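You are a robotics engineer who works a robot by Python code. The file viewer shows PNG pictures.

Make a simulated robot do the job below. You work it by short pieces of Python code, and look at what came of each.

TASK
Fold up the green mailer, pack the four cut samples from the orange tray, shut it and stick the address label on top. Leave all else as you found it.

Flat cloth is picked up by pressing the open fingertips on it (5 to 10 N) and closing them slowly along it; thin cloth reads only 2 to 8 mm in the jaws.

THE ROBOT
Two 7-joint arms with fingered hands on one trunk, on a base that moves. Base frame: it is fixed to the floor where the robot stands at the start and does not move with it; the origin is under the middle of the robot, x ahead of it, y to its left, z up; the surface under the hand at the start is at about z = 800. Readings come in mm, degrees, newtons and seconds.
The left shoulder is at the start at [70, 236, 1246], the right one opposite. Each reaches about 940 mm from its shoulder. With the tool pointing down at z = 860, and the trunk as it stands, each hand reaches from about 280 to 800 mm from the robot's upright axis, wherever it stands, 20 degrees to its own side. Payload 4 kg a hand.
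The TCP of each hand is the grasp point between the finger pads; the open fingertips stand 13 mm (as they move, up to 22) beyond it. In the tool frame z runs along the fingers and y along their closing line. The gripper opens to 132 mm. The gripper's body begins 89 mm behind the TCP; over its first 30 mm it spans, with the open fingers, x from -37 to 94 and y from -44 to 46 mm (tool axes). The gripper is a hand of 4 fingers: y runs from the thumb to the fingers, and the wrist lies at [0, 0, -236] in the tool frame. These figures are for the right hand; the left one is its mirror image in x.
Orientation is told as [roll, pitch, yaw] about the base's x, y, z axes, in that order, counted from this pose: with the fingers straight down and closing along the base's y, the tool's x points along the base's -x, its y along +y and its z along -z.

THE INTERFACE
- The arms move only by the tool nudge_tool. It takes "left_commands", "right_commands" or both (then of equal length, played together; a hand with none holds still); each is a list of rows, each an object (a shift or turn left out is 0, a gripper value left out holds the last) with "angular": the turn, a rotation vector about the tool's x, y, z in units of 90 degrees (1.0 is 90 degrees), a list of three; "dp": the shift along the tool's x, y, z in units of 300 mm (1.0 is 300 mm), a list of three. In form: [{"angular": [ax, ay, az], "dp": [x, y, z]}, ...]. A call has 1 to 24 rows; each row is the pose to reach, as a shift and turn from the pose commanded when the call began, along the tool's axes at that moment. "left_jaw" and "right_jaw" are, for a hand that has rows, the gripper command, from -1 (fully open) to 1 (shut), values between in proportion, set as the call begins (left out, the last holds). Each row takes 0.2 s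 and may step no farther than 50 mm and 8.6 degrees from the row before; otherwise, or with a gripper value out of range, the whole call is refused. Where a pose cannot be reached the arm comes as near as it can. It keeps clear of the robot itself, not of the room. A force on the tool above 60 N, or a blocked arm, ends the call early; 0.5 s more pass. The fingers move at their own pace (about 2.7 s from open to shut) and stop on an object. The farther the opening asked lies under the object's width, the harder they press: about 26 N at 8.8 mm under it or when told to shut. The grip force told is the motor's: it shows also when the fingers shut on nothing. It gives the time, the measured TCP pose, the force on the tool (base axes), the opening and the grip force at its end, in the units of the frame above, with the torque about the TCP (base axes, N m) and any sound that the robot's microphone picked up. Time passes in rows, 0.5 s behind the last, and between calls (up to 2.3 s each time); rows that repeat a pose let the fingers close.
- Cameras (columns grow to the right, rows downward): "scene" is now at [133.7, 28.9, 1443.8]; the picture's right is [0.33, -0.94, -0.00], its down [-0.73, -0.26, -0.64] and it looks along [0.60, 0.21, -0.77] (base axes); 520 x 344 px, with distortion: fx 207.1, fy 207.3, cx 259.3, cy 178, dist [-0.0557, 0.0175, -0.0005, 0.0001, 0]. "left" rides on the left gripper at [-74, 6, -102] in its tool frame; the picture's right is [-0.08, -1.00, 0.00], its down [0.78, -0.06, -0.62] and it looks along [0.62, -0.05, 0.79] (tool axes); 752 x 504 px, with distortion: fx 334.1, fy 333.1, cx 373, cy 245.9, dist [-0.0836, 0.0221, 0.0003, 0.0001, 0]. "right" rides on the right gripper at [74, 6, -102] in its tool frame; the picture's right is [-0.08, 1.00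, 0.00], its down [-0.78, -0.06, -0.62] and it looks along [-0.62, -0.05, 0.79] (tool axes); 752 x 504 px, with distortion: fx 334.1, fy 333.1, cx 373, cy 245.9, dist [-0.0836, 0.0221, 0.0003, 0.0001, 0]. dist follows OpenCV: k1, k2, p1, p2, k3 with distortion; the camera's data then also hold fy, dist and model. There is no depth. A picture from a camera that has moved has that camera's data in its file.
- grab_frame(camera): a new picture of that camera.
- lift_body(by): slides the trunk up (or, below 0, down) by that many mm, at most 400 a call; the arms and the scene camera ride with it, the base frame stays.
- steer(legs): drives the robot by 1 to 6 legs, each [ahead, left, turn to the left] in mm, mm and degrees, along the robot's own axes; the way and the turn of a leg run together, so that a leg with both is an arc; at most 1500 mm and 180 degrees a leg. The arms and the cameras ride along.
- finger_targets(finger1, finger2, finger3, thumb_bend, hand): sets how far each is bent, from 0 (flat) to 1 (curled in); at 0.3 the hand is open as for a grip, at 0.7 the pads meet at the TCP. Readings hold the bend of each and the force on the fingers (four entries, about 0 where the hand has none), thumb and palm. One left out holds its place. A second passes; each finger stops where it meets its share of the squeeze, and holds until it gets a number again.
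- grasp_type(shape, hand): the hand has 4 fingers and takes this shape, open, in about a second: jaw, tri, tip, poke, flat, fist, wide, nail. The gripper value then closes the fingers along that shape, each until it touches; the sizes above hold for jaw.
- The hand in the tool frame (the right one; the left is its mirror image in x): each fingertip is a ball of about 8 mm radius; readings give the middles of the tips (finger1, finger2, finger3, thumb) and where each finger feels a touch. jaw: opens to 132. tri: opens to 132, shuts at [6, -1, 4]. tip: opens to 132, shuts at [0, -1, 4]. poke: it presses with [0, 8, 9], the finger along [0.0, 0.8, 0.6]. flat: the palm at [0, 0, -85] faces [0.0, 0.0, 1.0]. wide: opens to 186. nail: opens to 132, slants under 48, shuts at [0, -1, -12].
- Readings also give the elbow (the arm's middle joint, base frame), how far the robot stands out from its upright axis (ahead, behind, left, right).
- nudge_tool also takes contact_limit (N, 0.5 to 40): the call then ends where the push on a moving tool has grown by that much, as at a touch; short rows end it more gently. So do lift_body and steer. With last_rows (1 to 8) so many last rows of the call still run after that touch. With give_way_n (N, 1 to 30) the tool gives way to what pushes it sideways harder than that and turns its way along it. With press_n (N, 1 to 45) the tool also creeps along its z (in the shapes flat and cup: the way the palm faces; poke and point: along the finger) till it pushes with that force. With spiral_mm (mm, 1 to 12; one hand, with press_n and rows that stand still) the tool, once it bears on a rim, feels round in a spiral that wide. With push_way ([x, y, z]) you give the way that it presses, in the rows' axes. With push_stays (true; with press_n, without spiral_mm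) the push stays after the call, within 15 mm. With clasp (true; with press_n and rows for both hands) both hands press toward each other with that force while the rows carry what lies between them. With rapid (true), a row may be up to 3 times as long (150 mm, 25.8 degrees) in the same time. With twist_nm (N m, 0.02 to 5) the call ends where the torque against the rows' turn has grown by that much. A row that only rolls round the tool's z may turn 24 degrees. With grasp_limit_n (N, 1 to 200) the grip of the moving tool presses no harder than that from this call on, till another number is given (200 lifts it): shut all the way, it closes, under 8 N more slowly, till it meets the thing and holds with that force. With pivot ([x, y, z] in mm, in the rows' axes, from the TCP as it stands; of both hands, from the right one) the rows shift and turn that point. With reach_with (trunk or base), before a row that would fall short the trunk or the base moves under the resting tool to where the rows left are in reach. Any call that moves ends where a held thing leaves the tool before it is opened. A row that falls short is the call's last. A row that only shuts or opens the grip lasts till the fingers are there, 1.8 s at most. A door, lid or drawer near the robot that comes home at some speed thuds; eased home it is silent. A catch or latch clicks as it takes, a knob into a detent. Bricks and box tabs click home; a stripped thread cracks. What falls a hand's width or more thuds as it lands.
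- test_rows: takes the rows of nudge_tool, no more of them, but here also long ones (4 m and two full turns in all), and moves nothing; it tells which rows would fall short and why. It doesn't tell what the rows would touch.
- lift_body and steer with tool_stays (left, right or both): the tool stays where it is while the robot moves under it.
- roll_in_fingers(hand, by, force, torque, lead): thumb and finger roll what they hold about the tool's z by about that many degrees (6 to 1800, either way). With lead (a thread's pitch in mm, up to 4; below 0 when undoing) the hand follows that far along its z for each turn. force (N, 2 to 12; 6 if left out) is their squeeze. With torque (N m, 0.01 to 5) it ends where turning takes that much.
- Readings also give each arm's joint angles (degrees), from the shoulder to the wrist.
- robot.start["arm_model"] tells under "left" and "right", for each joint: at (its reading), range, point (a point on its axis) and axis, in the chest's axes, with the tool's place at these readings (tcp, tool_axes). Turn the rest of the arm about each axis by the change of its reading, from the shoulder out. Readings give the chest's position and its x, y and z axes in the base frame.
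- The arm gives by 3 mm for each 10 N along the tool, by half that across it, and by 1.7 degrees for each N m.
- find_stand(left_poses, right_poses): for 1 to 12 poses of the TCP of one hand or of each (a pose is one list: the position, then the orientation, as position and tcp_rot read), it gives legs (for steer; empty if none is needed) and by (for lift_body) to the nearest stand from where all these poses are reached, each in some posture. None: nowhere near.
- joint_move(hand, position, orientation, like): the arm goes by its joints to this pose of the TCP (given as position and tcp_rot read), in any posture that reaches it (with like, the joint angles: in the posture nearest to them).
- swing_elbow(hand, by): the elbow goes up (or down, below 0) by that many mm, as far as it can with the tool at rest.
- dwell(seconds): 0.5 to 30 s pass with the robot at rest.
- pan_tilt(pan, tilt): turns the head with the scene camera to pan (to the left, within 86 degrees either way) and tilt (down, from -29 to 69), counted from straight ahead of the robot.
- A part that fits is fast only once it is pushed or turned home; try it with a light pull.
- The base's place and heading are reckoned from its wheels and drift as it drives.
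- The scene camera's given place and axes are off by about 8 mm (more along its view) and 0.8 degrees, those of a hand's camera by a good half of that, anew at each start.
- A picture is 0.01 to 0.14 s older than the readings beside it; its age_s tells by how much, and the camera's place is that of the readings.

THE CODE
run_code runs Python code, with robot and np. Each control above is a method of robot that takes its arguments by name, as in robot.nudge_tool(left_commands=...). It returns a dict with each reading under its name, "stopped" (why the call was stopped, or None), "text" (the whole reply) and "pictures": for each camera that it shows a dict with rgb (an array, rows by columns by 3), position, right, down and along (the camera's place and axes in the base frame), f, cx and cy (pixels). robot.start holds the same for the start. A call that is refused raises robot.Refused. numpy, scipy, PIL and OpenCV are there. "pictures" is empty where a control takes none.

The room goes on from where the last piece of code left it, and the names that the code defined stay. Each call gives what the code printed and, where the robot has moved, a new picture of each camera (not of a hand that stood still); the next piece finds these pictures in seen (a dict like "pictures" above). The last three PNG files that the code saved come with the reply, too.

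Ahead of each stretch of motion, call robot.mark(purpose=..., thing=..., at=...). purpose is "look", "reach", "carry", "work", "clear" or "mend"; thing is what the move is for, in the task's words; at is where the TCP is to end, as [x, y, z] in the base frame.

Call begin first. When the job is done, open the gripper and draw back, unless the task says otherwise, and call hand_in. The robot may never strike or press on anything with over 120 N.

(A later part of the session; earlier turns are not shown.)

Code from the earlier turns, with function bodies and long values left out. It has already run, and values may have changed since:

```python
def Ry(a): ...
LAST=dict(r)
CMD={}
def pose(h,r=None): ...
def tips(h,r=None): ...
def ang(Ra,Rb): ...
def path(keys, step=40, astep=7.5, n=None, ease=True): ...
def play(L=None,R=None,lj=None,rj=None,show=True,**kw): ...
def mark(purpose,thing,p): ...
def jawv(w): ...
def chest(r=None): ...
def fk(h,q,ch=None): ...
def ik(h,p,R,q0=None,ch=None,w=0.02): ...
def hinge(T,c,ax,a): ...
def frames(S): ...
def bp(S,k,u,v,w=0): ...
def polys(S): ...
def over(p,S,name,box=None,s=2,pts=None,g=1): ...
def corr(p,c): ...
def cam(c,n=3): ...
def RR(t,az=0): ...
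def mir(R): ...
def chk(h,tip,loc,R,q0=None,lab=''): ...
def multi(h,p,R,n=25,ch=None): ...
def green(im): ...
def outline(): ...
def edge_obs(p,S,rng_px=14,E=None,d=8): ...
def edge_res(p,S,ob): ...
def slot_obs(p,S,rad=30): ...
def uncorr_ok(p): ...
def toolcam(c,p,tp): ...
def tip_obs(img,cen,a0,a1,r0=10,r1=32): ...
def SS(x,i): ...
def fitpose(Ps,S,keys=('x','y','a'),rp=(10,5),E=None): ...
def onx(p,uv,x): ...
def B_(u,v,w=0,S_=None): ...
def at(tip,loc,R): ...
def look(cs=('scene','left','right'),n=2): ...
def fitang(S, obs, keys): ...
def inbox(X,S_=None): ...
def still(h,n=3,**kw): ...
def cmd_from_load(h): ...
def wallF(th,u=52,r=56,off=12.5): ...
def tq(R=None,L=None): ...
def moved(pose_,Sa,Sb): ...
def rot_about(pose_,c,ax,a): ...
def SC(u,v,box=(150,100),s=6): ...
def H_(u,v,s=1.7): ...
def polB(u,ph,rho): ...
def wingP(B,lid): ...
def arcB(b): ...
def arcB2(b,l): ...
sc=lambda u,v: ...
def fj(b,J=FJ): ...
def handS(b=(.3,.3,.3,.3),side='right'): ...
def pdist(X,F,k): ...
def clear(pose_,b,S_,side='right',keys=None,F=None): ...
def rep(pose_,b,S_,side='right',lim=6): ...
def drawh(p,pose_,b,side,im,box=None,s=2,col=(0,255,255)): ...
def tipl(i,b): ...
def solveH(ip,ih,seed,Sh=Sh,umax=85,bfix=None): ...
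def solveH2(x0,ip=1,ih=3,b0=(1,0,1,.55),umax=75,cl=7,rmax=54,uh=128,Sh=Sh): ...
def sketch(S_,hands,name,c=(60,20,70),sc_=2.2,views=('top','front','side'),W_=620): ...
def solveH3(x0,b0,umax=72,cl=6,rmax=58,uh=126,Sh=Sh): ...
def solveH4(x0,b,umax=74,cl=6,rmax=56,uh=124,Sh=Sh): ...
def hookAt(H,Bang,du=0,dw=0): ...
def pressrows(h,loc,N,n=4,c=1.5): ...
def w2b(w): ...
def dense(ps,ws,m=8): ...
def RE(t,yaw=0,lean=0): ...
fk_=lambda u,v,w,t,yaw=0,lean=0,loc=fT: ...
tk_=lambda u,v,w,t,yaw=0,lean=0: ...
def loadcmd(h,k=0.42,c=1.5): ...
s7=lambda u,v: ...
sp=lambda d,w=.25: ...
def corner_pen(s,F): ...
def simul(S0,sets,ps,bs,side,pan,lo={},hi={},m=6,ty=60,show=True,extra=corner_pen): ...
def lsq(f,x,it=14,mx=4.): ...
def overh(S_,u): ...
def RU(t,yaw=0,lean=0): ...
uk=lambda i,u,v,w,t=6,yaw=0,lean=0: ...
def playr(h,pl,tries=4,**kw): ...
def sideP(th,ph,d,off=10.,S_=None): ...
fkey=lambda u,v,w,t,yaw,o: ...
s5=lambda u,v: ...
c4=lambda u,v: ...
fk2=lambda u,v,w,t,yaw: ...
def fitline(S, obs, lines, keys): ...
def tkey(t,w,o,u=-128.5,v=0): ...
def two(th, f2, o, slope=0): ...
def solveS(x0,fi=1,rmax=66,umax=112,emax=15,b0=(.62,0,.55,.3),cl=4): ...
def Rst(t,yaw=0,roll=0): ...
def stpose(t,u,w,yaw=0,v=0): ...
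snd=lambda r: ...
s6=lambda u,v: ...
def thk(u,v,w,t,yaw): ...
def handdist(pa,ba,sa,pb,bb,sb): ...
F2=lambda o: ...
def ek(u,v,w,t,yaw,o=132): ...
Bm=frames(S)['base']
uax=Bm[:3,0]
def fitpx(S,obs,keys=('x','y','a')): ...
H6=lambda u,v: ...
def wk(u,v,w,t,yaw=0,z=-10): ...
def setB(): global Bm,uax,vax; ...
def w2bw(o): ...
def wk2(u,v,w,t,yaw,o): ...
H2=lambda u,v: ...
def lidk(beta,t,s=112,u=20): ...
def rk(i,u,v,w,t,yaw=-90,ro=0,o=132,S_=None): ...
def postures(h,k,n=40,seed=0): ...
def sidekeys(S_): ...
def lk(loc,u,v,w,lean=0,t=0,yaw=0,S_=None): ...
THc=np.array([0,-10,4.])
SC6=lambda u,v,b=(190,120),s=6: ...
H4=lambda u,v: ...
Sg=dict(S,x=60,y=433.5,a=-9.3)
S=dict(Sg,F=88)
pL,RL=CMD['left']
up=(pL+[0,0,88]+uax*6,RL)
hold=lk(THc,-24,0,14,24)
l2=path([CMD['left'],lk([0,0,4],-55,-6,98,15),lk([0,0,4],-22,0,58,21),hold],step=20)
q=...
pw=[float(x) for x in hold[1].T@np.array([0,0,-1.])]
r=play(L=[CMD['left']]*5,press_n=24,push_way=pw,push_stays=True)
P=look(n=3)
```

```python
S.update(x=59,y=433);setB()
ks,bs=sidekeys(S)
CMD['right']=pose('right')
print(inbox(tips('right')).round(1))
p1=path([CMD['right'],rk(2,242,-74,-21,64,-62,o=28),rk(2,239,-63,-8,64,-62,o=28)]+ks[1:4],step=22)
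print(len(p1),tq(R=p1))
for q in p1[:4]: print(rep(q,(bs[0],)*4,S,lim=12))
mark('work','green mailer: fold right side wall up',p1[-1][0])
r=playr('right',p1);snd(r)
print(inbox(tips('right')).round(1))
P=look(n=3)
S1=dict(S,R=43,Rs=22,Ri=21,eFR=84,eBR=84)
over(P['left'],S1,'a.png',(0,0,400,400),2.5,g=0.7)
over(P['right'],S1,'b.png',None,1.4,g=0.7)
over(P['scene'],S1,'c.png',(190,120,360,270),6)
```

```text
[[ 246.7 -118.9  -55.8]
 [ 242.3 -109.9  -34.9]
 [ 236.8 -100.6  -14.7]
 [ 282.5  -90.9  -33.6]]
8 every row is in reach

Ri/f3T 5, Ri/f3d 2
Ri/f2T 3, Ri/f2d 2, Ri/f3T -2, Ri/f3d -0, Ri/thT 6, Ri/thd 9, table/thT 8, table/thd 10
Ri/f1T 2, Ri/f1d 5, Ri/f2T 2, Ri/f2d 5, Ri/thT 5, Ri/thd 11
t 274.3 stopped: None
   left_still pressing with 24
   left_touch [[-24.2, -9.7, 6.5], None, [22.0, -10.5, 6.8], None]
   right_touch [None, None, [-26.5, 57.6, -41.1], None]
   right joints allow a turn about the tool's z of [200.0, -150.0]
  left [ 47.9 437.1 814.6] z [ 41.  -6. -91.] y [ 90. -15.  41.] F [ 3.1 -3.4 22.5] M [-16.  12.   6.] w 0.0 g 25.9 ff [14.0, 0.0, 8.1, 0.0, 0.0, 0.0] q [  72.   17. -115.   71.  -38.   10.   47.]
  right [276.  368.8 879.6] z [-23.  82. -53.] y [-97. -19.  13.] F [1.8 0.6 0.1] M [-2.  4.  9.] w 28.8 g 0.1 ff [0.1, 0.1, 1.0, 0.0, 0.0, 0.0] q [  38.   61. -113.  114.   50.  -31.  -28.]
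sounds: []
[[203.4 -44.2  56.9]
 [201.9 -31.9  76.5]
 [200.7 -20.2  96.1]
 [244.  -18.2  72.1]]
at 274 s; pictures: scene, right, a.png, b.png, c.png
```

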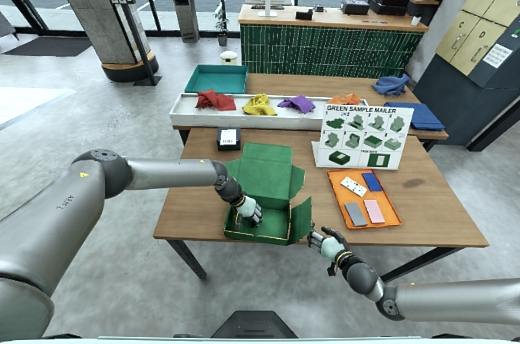

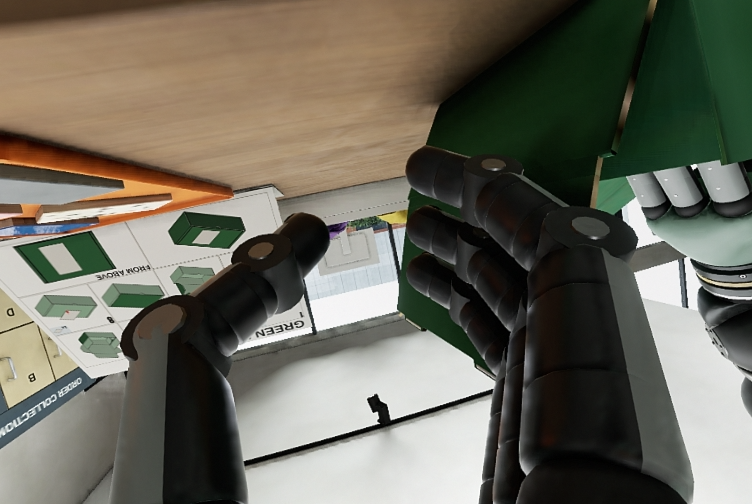

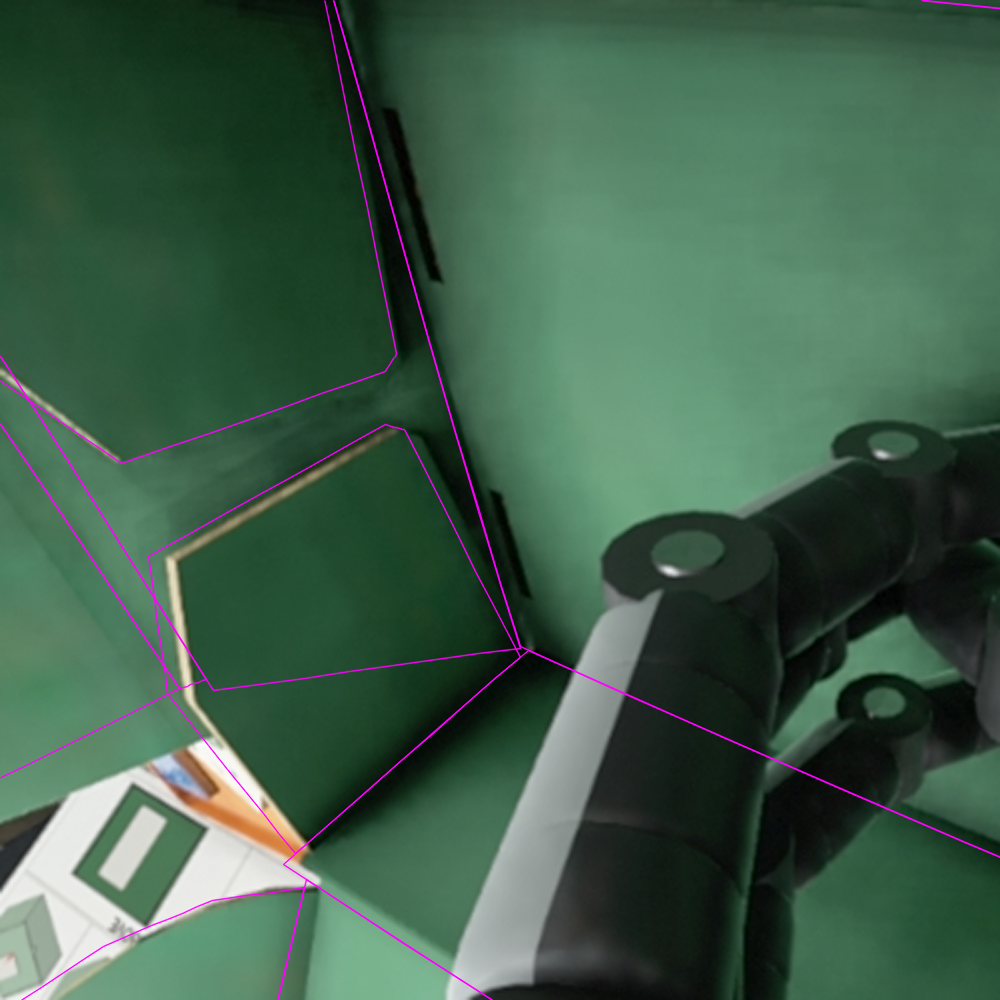

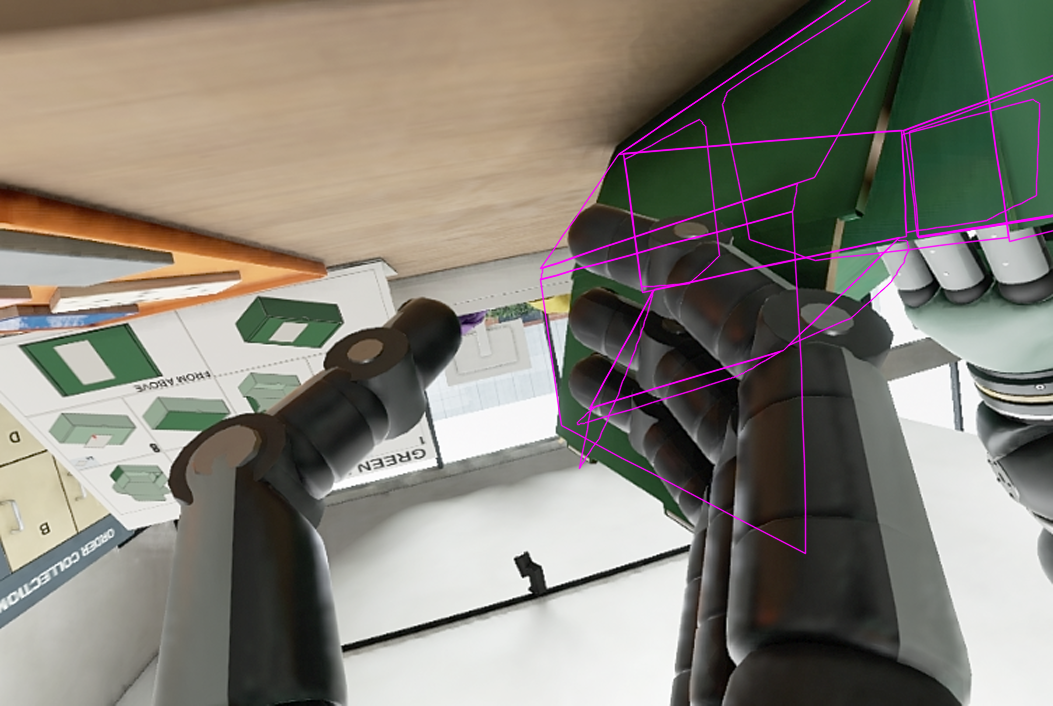

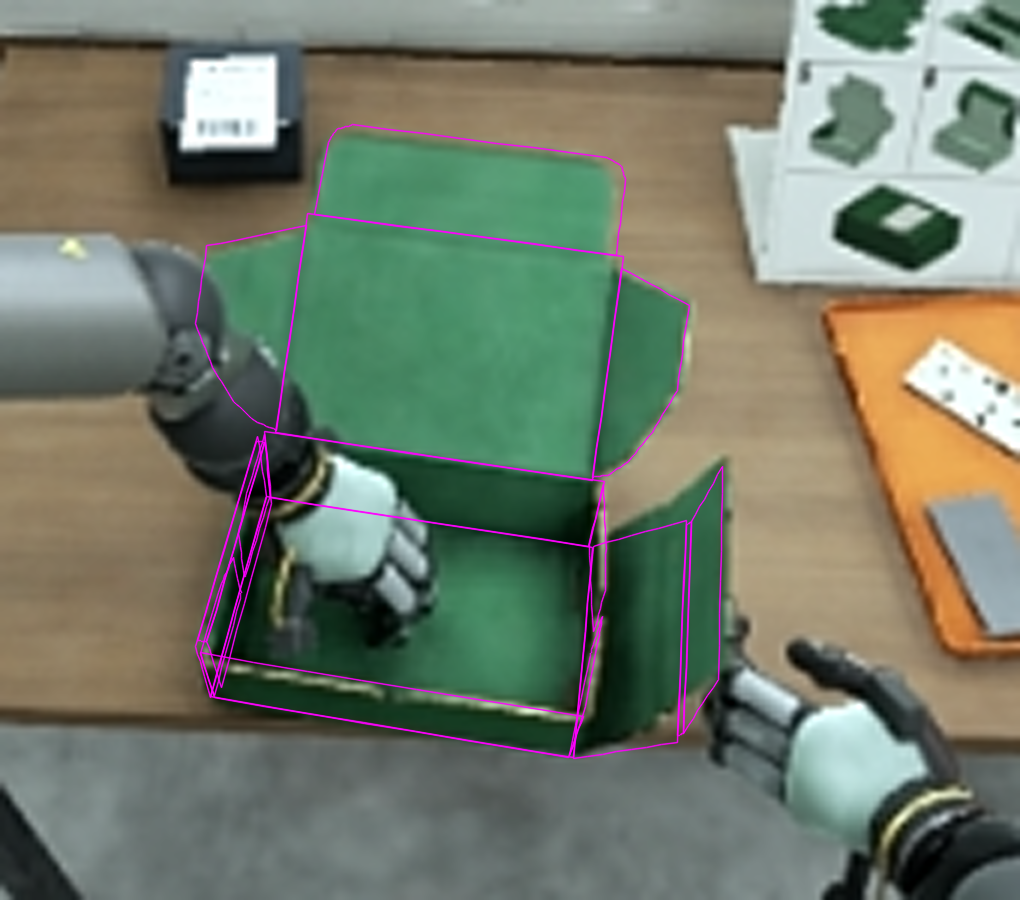

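```python
p2=path([CMD['right']]+ks[4:9],step=20,astep=6)
print(len(p2),tq(R=p2))
mark('work','green mailer: fold right side wall over',p2[-1][0])
r=playr('right',p2);snd(r)
print(inbox(tips('right')).round(1))
P=look(n=3)
S1=dict(S,R=88,Rs=50,Ri=48,eFR=88,eBR=88,F=85)
over(P['left'],S1,'a.png',(0,0,400,400),2.5,g=0.7)
over(P['right'],S1,'b.png',None,1.4,g=0.7)
over(P['scene'],S1,'c.png',(190,120,360,270),6)
```

```text
9 every row is in reach
t 276.6 stopped: None
   left_still pressing with 24
   left_touch [[-23.0, -9.5, 6.7], None, [22.3, -10.8, 7.3], None]
   right_touch [[27.6, 27.0, 15.6], None, None, None]
   right joints allow a turn about the tool's z of [140.0, -230.0]
  left [ 47.7 437.2 814.6] z [ 41.  -6. -91.] y [ 90. -15.  42.] F [ 3.4 -4.  25.2] M [-20.  16.   6.] w 0.0 g 26.7 ff [15.3, 0.0, 8.8, 0.0, 0.1, 0.0] q [  72.   17. -115.   71.  -38.   10.   47.]
  right [171.  416.3 889.4] z [-48.  42. -77.] y [-81.  13.  58.] F [ 0.6 -0.2  2. ] M [-6.  6.  1.] w 29.1 g 0.0 ff [2.5, 0.0, 0.0, 0.1, 0.1, 0.0] q [  59.   55. -101.  111.  -16.  -22.   46.]
sounds: []
[[ 83.5 -17.8  89.8]
 [ 92.3   3.5  94.9]
 [ 97.4  24.7 101.7]
 [129.8   3.   71.1]]
at 277 s; pictures: scene, right, a.png, b.png, c.png
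```

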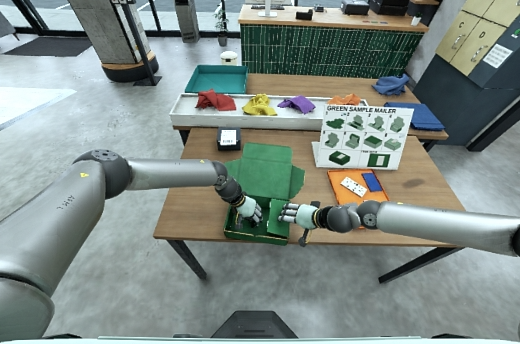

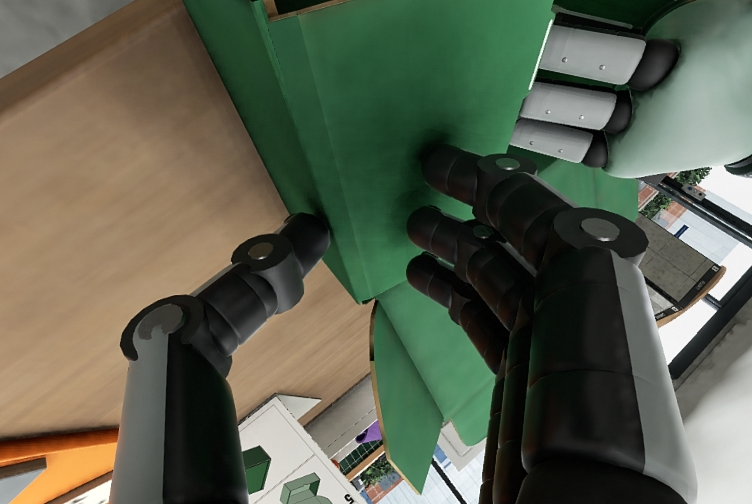

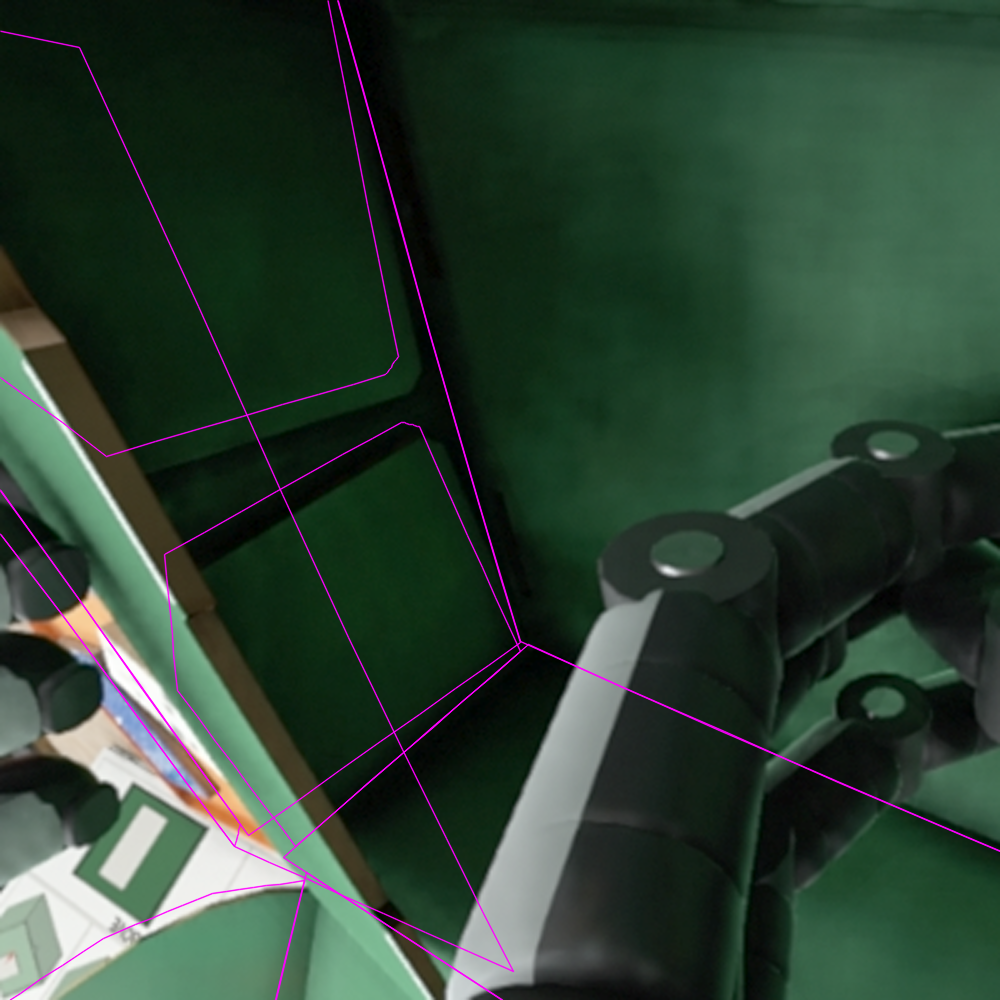

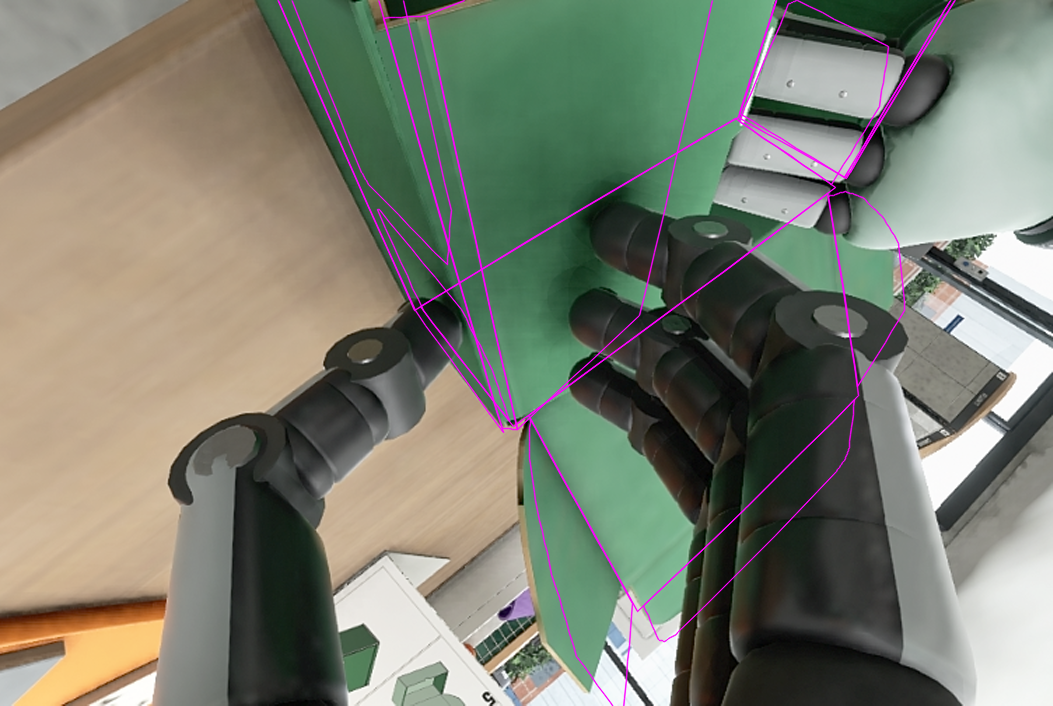

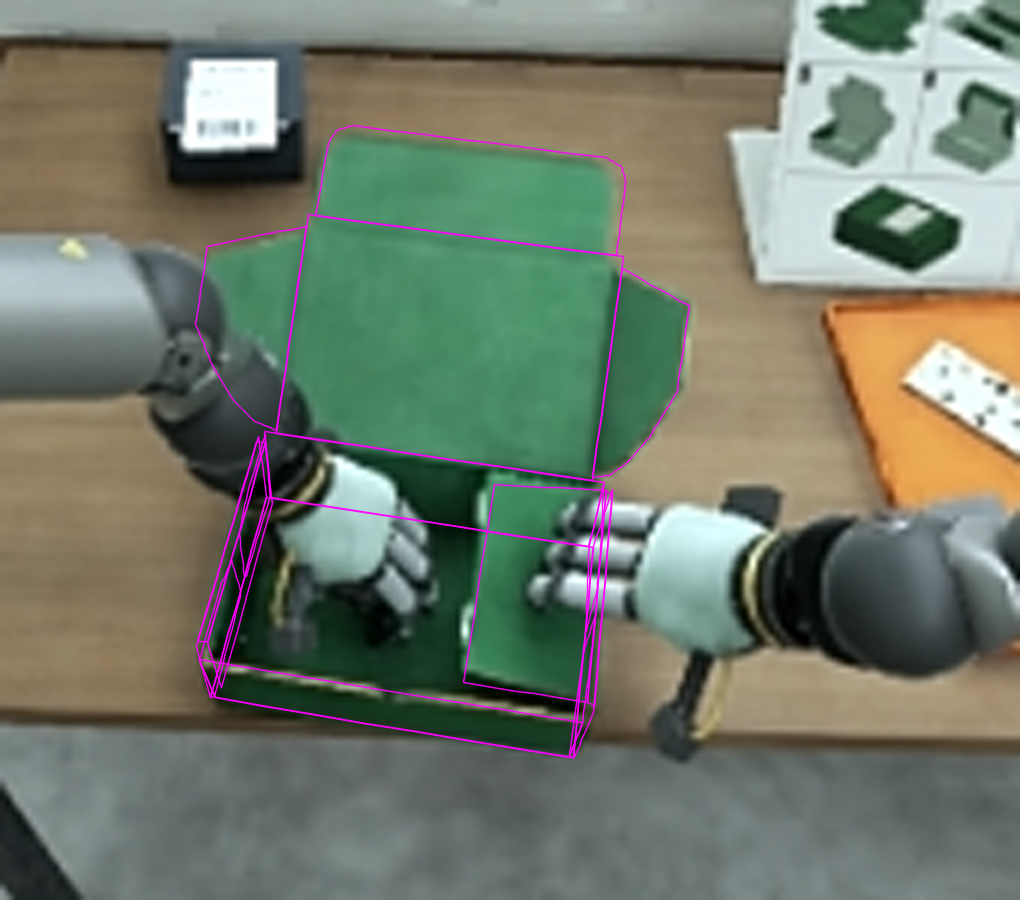

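```python
print(LAST['left_fingertips'],LAST['right_fingertips'])
S.update(R=90,Rs=65,Ri=115,eFR=90,eBR=90,F=86)
b28=w2bw(28)
k9=rk(0,86,-26,67,20,-90,26,28);k10=rk(0,85,-36,48,20,-90,16,28)
pin=at(B_(116.5,-18,41),[0,-1,4.5],Bm[:3,:3]@Ry(10)@Rst(20,-90))
for k in (k9,k10): print(inbox(k[0]+np.array([tipl(i,(b28,)*4) for i in range(4)])@k[1].T).round().tolist())
F1L=np.array([-23,-3,3.])
for lean,yaw,v,t in ((40,0,26,0),(40,-20,34,0),(48,-20,34,0),(45,-30,40,0),(45,-15,40,10),(50,-15,30,0)):
    pr_=lk(F1L,113,v,86,lean,t,yaw)
    print(lean,yaw,v,handdist(pin,(.67,)*4,'right',pr_,(.72,)*4,'left'),rep(pr_,(.72,)*4,S,'left',lim=8),tq(L=[pr_]))
```

```text
[[-22.8, -6.6, -1.0], [0.3, 11.6, 7.4], [22.8, -6.9, -1.0], [0.1, 1.3, -1.0]] [[23.0, 26.5, 6.5], [-0.2, 22.3, 5.1], [-23.0, 22.0, 4.3], [-0.5, -22.1, 2.9]]
[[86.0, -26.0, 67.0], [89.0, -4.0, 74.0], [93.0, 17.0, 81.0], [132.0, -5.0, 54.0]]
[[85.0, -36.0, 48.0], [87.0, -14.0, 56.0], [89.0, 7.0, 63.0], [133.0, -15.0, 43.0]]
40 0 26 (22, np.str_('body'), np.str_('cam')) eBR/thT 5, wR/f3T 1, wR/f3d 0, R/f1T 6, R/f2T 6, R/f3T 6, R/thT 5, Rs/f1T 4, Rs/f2T 4, Rs/f3T 4, Rs/thT -2, Rs/thd 4, Ri/f1T 5, Ri/f2T 5, Ri/f3T 5, Ri/thT -3, Ri/thd 2 every row is in reach
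40 -20 34 (32, np.str_('f3m'), np.str_('f1T')) B/thm 7, lid/thm 7, eBR/thT 2, eBR/thd 2, wR/f3T 4, wR/f3d 2, wR/f3m 3, R/f1T 6, R/f2T 8, R/thT -1, R/thd 2, Rs/f1T 4, Rs/f2T 7, Rs/thT -5, Rs/thd -5, Ri/f1T 5, Ri/thT -4, Ri/thd -5 every row is in reach
48 -20 34 (32, np.str_('f3m'), np.str_('f1T')) B/thm 2, lid/thm 3, lid/thp 8, eBR/thT 1, eBR/thd 1, wR/f3T 3, wR/f3d 0, wR/f3m 2, R/f1T 7, R/f2T 8, R/thT -2, R/thd 1, Rs/f1T 4, Rs/f2T 7, Rs/thT -6, Rs/thd -6, Ri/f1T 5, Ri/thT -4, Ri/thd -7 every row is in reach
45 -30 40 (35, np.str_('f3m'), np.str_('f1T')) B/thd 1, B/thm -3, lid/thd 0, lid/thm -3, lid/thp 2, eBR/thT 2, eBR/thd -1, wR/f3T 8, wR/f3d 5, wR/f3m 2, wR/thd 4, wR/thm 8, R/f1T 7, R/thT -3, R/thd -3, Rs/f1T 4, Rs/thT -4, Rs/thd -9, Ri/f1T 5, Ri/thT -1, Ri/thd -8 left hand would fall short: row 1 (row 1: the arm is stretched; short by 16.0 mm and 3.0 degrees; the last pose is in reach with the trunk moved by -50.0 mm; with reach_w
45 -15 40 (36, np.str_('f3m'), np.str_('f1T')) B/thd 8, B/thm 7, lid/thd 7, lid/thm 7, eBR/thT 6, eBR/thd 7, wR/f3T -9, wR/f3d -8, wR/f3m 6, R/f1T 7, R/thT 3, R/thd 7, Rs/f1T 4, Rs/f2T 8, Rs/thT -3, Rs/thd 1, Ri/f1T 5, Ri/thT -2, Ri/thd -0 every row is in reach
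50 -15 30 (29, np.str_('f3m'), np.str_('f1T')) B/thm 8, lid/thm 8, eBR/thT 1, eBR/thd 2, wR/f3T 2, wR/f3d -0, wR/f3m 6, R/f1T 7, R/f2T 8, R/thT -1, R/thd 3, Rs/f1T 4, Rs/f2T 7, Rs/thT -6, Rs/thd -4, Ri/f1T 6, Ri/thT -5, Ri/thd -5 every row is in reach
at 277 s; pictures: scene
```

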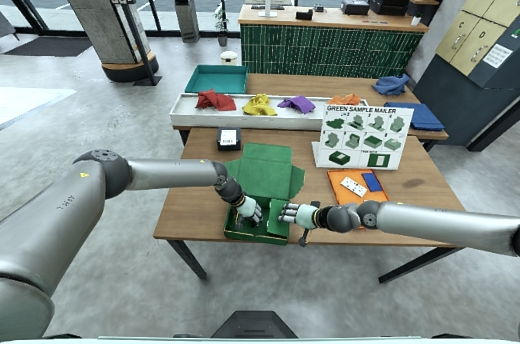

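```python
for o,lean,yaw,v,t in ((40,30,0,40,0),(40,30,-12,40,0),(40,36,-12,36,0),(60,38,-10,36,0),(60,42,0,36,0),(80,45,-10,36,0)):
    b=w2b(o);pr_=lk(tipl(3,(b,)*4),112.5,v,88,lean,t,yaw)
    print(o,lean,yaw,v,handdist(pin,(.67,)*4,'right',pr_,(b,)*4,'left'),rep(pr_,(b,)*4,S,'left',lim=9),tq(L=[pr_]))
b=w2b(60);pr_=lk(tipl(3,(b,)*4),112.5,34,88,38,0,-8)
sketch(S,[(pin,(.67,)*4,'right'),(pr_,(b,)*4,'left')],'c.png',c=(80,0,130),sc_=1.4,W_=560)
```

```text
40 30 0 40 (-1, np.str_('body'), np.str_('cam')) eBR/thT 6, R/thT 4, Rs/thT -2, Rs/thd 3, Ri/thT -1, Ri/thd 3 every row is in reach
40 30 -12 40 (3, np.str_('block'), np.str_('f1p')) eBR/thT 6, R/thT 4, Rs/thT -2, Rs/thd 3, Ri/thT -1, Ri/thd 3 every row is in reach
40 36 -12 36 (0, np.str_('block'), np.str_('f1m')) eBR/thT 6, R/thT 4, Rs/thT -2, Rs/thd 2, Ri/thT -1, Ri/thd 2 every row is in reach
60 38 -10 36 (2, np.str_('block'), np.str_('f1m')) eBR/thT 6, R/thT 4, Rs/thT -2, Rs/thd 3, Ri/thT -1, Ri/thd 3 every row is in reach
60 42 0 36 (7, np.str_('block'), np.str_('f1p')) eBR/thT 6, R/thT 4, Rs/thT -2, Rs/thd 3, Ri/thT -1, Ri/thd 3 every row is in reach
80 45 -10 36 (3, np.str_('block'), np.str_('f1m')) eBR/thT 6, R/thT 4, Rs/thT -2, Rs/thd 3, Ri/thT -1, Ri/thd 3 every row is in reach
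at 277 s; pictures: scene, c.png
```

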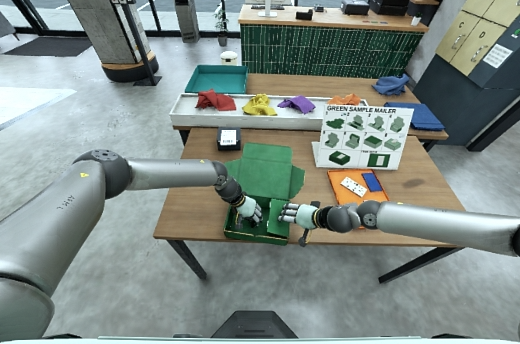

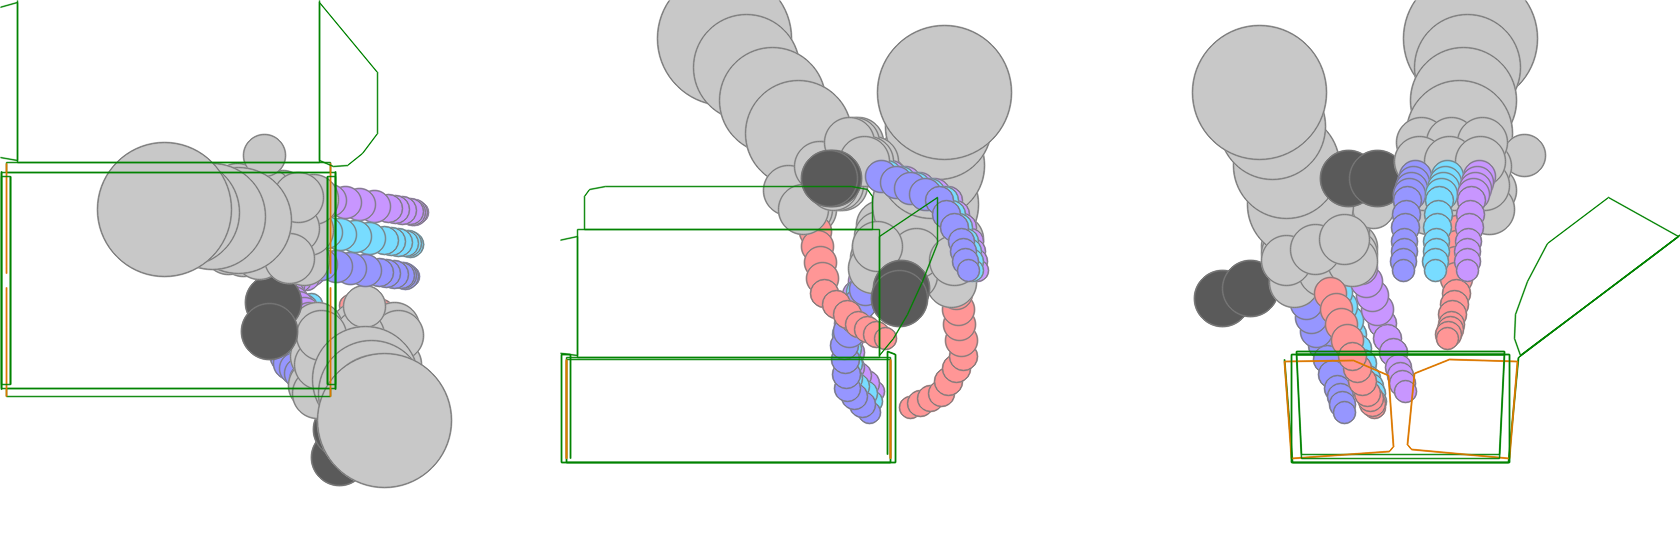

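```python
k9=rk(0,86,-25,66,24,-90,26,28);k10=rk(0,85,-33,45,28,-90,16,28)
for k in (k9,k10): print(inbox(k[0]+np.array([tipl(i,(b28,)*4) for i in range(4)])@k[1].T).round().tolist())
# keep the thumb on the outer wall
def onwall(k,u=129.3):
    th=inbox(k[0]+k[1]@np.array([0,-22.3,3.2]));return (k[0]+uax*(u-th[0]),k[1])
k9=onwall(k9);k10=onwall(k10)
pin=at(B_(116.5,-15,42),[0,-1,4.5],Bm[:3,:3]@Ry(10)@Rst(30,-90))
b=w2b(40);pr_=lk(tipl(3,(b,)*4),112.5,52,88,36,0,-8)
print(handdist(pin,(.67,)*4,'right',pr_,(b,)*4,'left'),rep(pr_,(b,)*4,S,'left',lim=9),tq(L=[pr_]))
p3=path([CMD['right'],k9,k10],step=10,astep=5);print(len(p3),tq(R=p3))
mark('work','green mailer: fold right inner wall down',p3[-1][0])
r=playr('right',p3);snd(r)
print(inbox(tips('right')).round(1))
P=look(n=3)
S1=dict(S,R=89,Rs=70,Ri=78)
over(P['left'],None,'a.png',(0,0,400,400),2.5,g=0.6)
over(P['right'],S1,'b.png',None,1.4,g=0.7)
```

```text
[[86.0, -25.0, 66.0], [90.0, -4.0, 74.0], [94.0, 17.0, 83.0], [133.0, -4.0, 54.0]]
[[85.0, -33.0, 45.0], [88.0, -13.0, 55.0], [91.0, 8.0, 66.0], [133.0, -13.0, 43.0]]
(28, np.str_('body'), np.str_('cam')) eBR/thT 6, R/thT 4, Rs/thT -2, Rs/thd 2, Ri/thT -1, Ri/thd 2 every row is in reach
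5 every row is in reach
t 278.2 stopped: None
   left_still pressing with 24
   left_touch [[-23.9, -9.8, 6.7], None, [22.1, -10.5, 7.2], None]
   right_touch [[24.8, 16.5, 7.0], None, None, [1.1, -16.7, 6.7]]
   right joints allow a turn about the tool's z of [250.0, -250.0]
  left [ 47.7 437.3 814.6] z [ 41.  -7. -91.] y [ 90. -15.  41.] F [ 3.5 -3.8 22.7] M [-14.  10.   2.] w 0.0 g 25.8 ff [13.5, 0.0, 8.7, 0.0, 0.0, 0.0] q [  72.   17. -115.   71.  -38.   10.   47.]
  right [162.7 400.7 858.8] z [-17.  50. -85.] y [-95.  16.  28.] F [-1.1  1.8  2.7] M [ -2.   6. -10.] w 27.5 g 0.0 ff [3.2, 0.0, 0.1, 0.0, 1.1, 0.1] q [  58.   44. -103.  112.  -27.  -51.   51.]
sounds: []
[[ 81.7 -32.7  46.9]
 [ 84.9 -12.4  57.4]
 [ 88.5   7.3  68.2]
 [129.2 -13.3  44.6]]
at 278 s; pictures: scene, right, a.png, b.png
```

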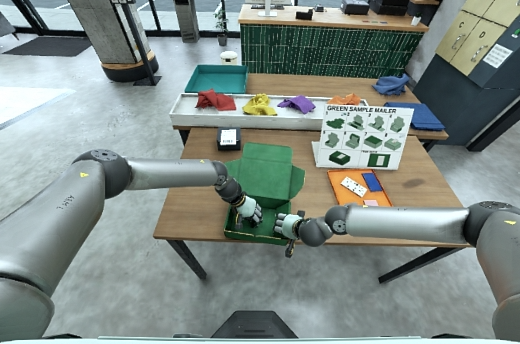

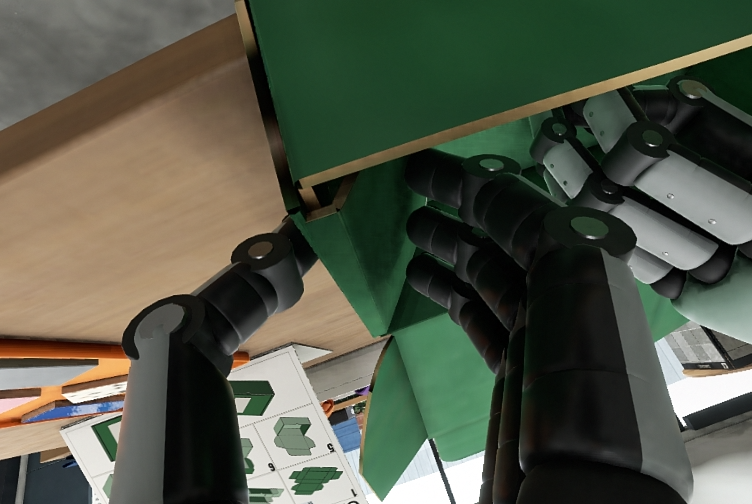

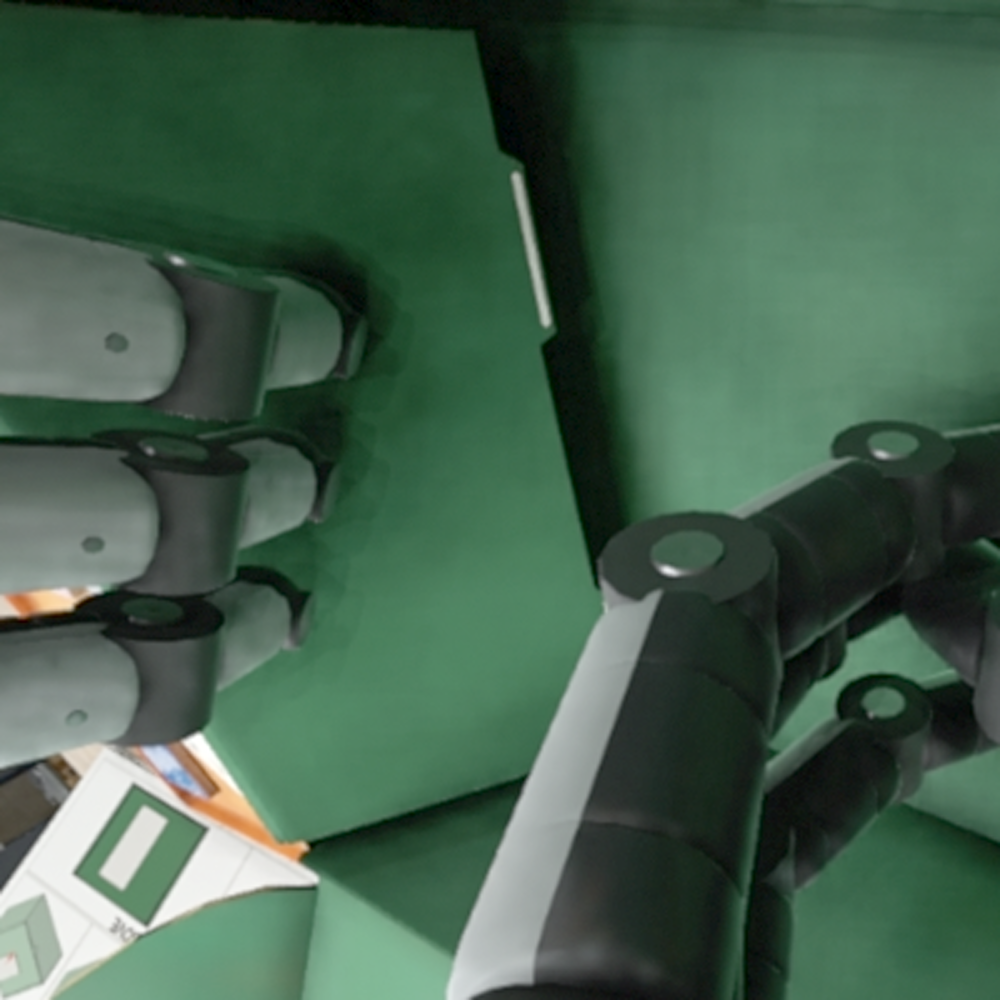

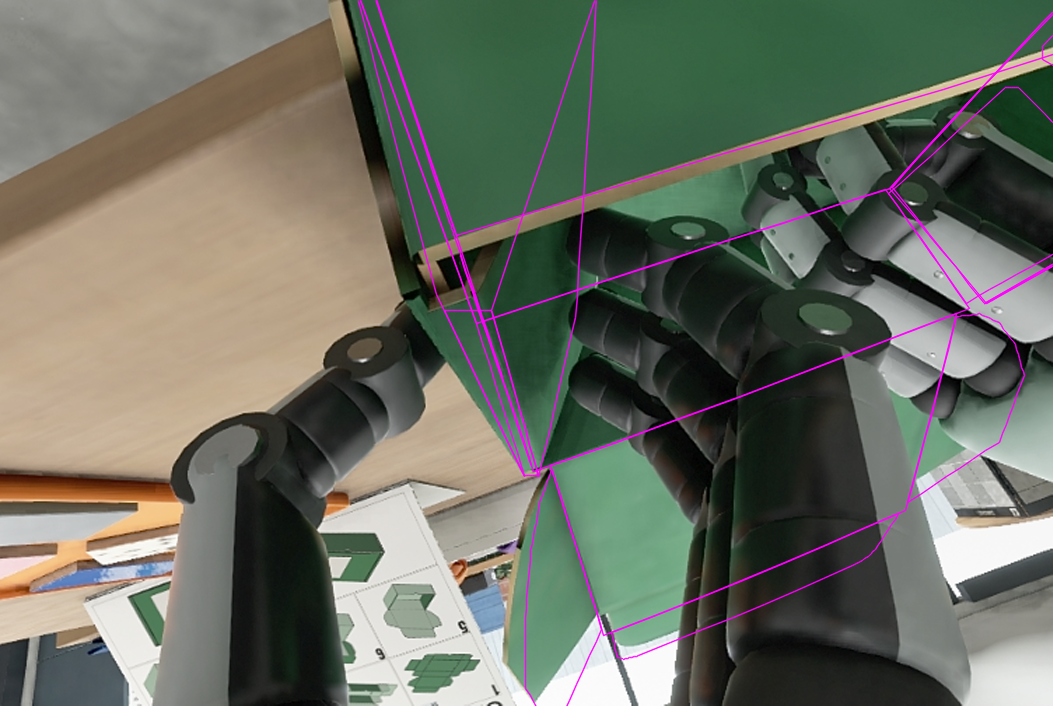

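```python
pin=at(B_(117.5,-14,42),[0,-1,4.5],Bm[:3,:3]@Ry(9)@Rst(30,-90))
pm,Rm=pose('left');CMD['left']=loadcmd('left')
b=w2b(40);TH40=tipl(3,(b,)*4)
way=lk(TH40,55,48,104,33,0,-6)
ll=path([CMD['left'],(pm+[0,0,22],Rm),lk([0,0,4],12,18,78,28,0,-2),way],step=18)
rr=path([CMD['right'],pin],n=4,ease=False);rr+=[pin]*(len(ll)-len(rr))
for q in ll: print(rep(q,(b,)*4,S,'left',lim=8),handdist(pin,(.62,)*4,'right',q,(b,)*4,'left')[0])
print(tq(L=ll,R=rr))
mark('work','green mailer: press right inner wall out against the ears',pin[0])
r=play(L=ll,R=rr,lj=jawv(40),rj=1,grasp_limit_n=17);snd(r)
print(inbox(tips('right')).round(1),inbox(tips('left')).round(1),pose('left')[0]-CMD['left'][0])
P=look(n=3)
over(P['left'],None,'a.png',None,1.5,g=0.6)
over(P['right'],None,'b.png',None,1.4,g=0.7)
```

```text
base/thT -9, base/thd -6, table/thT -7, table/thd -4 43
base/thT 7 42
 39
 31
 24
 18
 14
 18
 24
 33
every row is in reach
t 281.0 stopped: None
   right_touch [[24.3, 10.0, 3.7], [1.1, 7.6, 5.4], [-22.2, 5.8, 4.5], [0.7, -10.8, 2.7]]
   left joints allow a turn about the tool's z of [250.0, -150.0]
   right joints allow a turn about the tool's z of [270.0, -260.0]
  left [137.3 464.9 924.4] z [ 52. -14. -84.] y [ 81. -22.  54.] F [-0.1 -0.1  0.7] M [-0. -1.  1.] w 40.3 g 0.1 ff [0.0, 0.0, 0.0, 0.0, 0.1, 0.0] q [  80.   11. -109.   68.  -43.   21.   48.]
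  right [170.1 399.2 849. ] z [ -5.  52. -85.] y [-97.  16.  16.] F [0.8 0.9 2.7] M [-3. -3.  3.] w 18.3 g 16.7 ff [2.5, 4.5, 4.7, 0.0, 12.8, 0.0] q [  57.   40. -102.  110.  -35.  -59.   54.]
sounds: []
[[ 96.6 -32.6  33.1]
 [100.2 -12.8  43.1]
 [105.4   6.7  55. ]
 [130.8 -14.9  41.1]] [[ 95.5  18.5 131.9]
 [ 97.8  42.1 131.6]
 [100.1  64.  132.1]
 [ 49.3  46.3 101.5]] [-6.3 -0.4 -3.6]
at 281 s; pictures: scene, right, left, a.png, b.png
```

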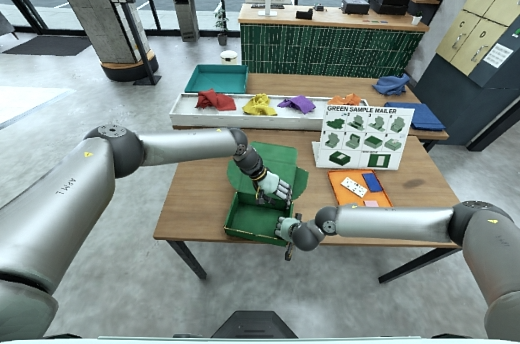

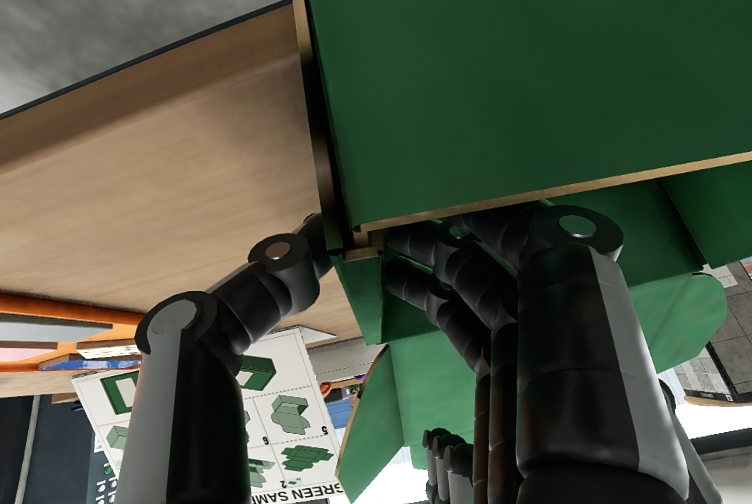

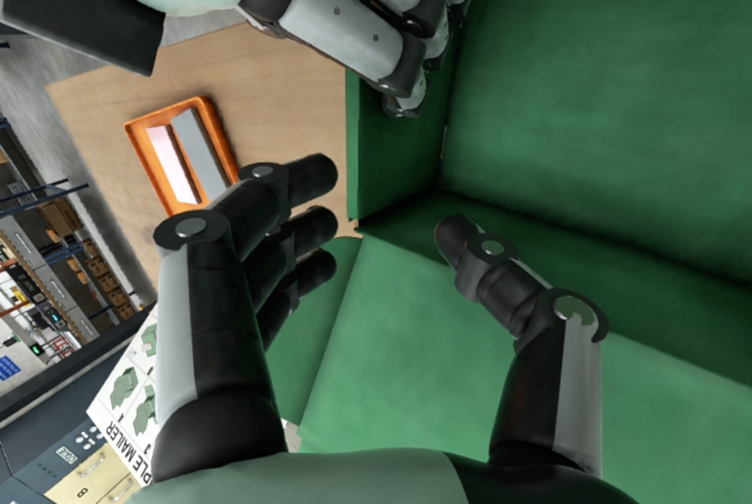

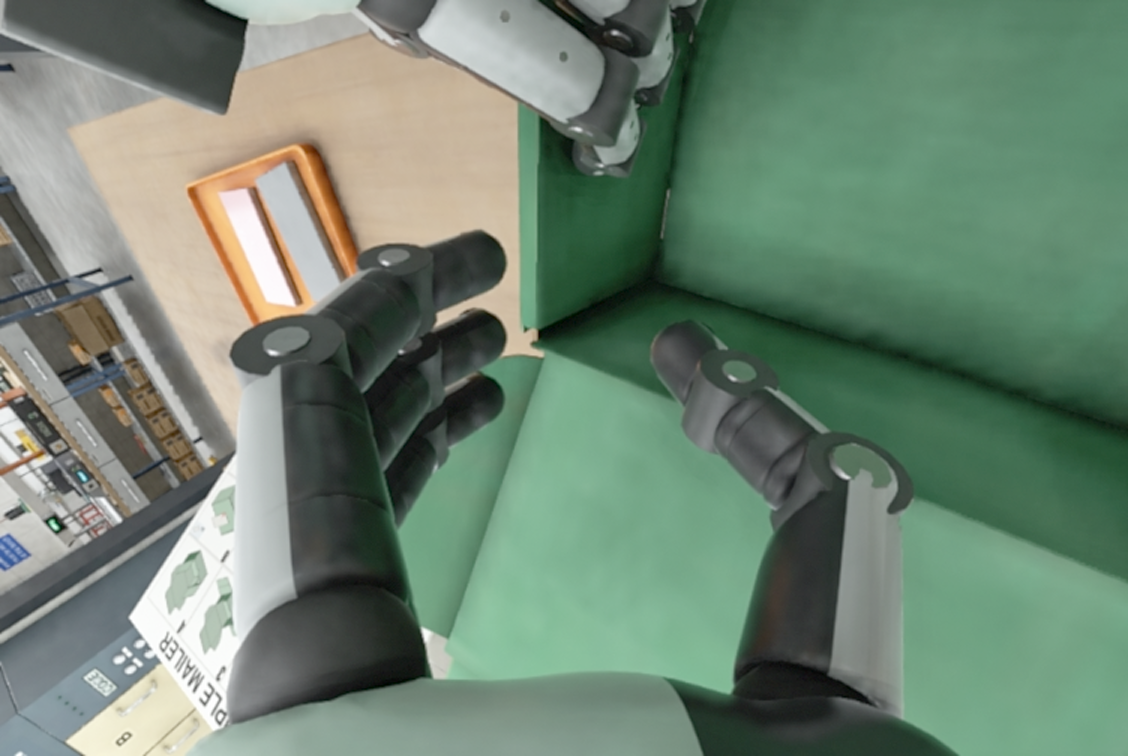

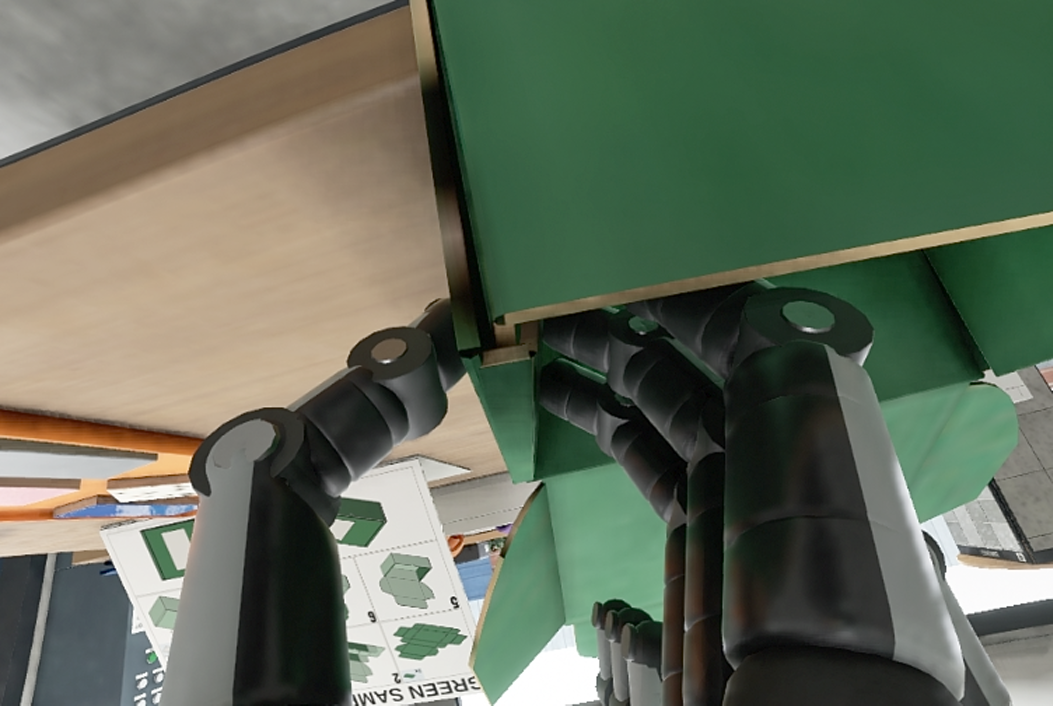

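```python
H5=lambda u,v:np.array([u,v])/1.5-0.17
P=look(n=6);pl_=P['left'];pr=P['right']
obs=[(pl_,'Ri',(276,71),H5(657,281)),(pl_,'Ri',(202,74),H5(538,329)),(pl_,'Ri',(278,27),H5(668,189)),(pl_,'Ri',(278,54),H5(664,238)),(pl_,'lid',(108,153),H5(544,355)),(pr,'Ri',(202,-76),H4(531,350)),(pr,'R',(196,-78),H4(466,352)),(pr,'F',(116,-151),H4(497,318)),(pr,'B',(-116,153),H4(985,378))]
S1=fitang(dict(S,R=88,Rs=85,Ri=85),obs,['x','y','a','R','Rs','Ri','F'])
over(pl_,S1,'a.png',(300,20,520,260),4.5,g=0.55)
over(pl_,None,'c.png',(400,20,520,220),5,g=0.45)
over(pr,S1,'b.png',(250,0,520,360),3,g=0.6)
```

```text
{'x': 64.2, 'y': 433.6, 'a': -11.4, 'R': 89.7, 'Rs': 104.4, 'Ri': 55.5, 'F': 86.2} [ 0.4 -6.3 -6.2 -4.8  4.1 -7.2  1.  -0.6 -2.5 -5.9 -3.3  3.2  7.5 13.4  0.4 -0.1  2.9 -0.8]
at 281 s; pictures: a.png, c.png, b.png
```

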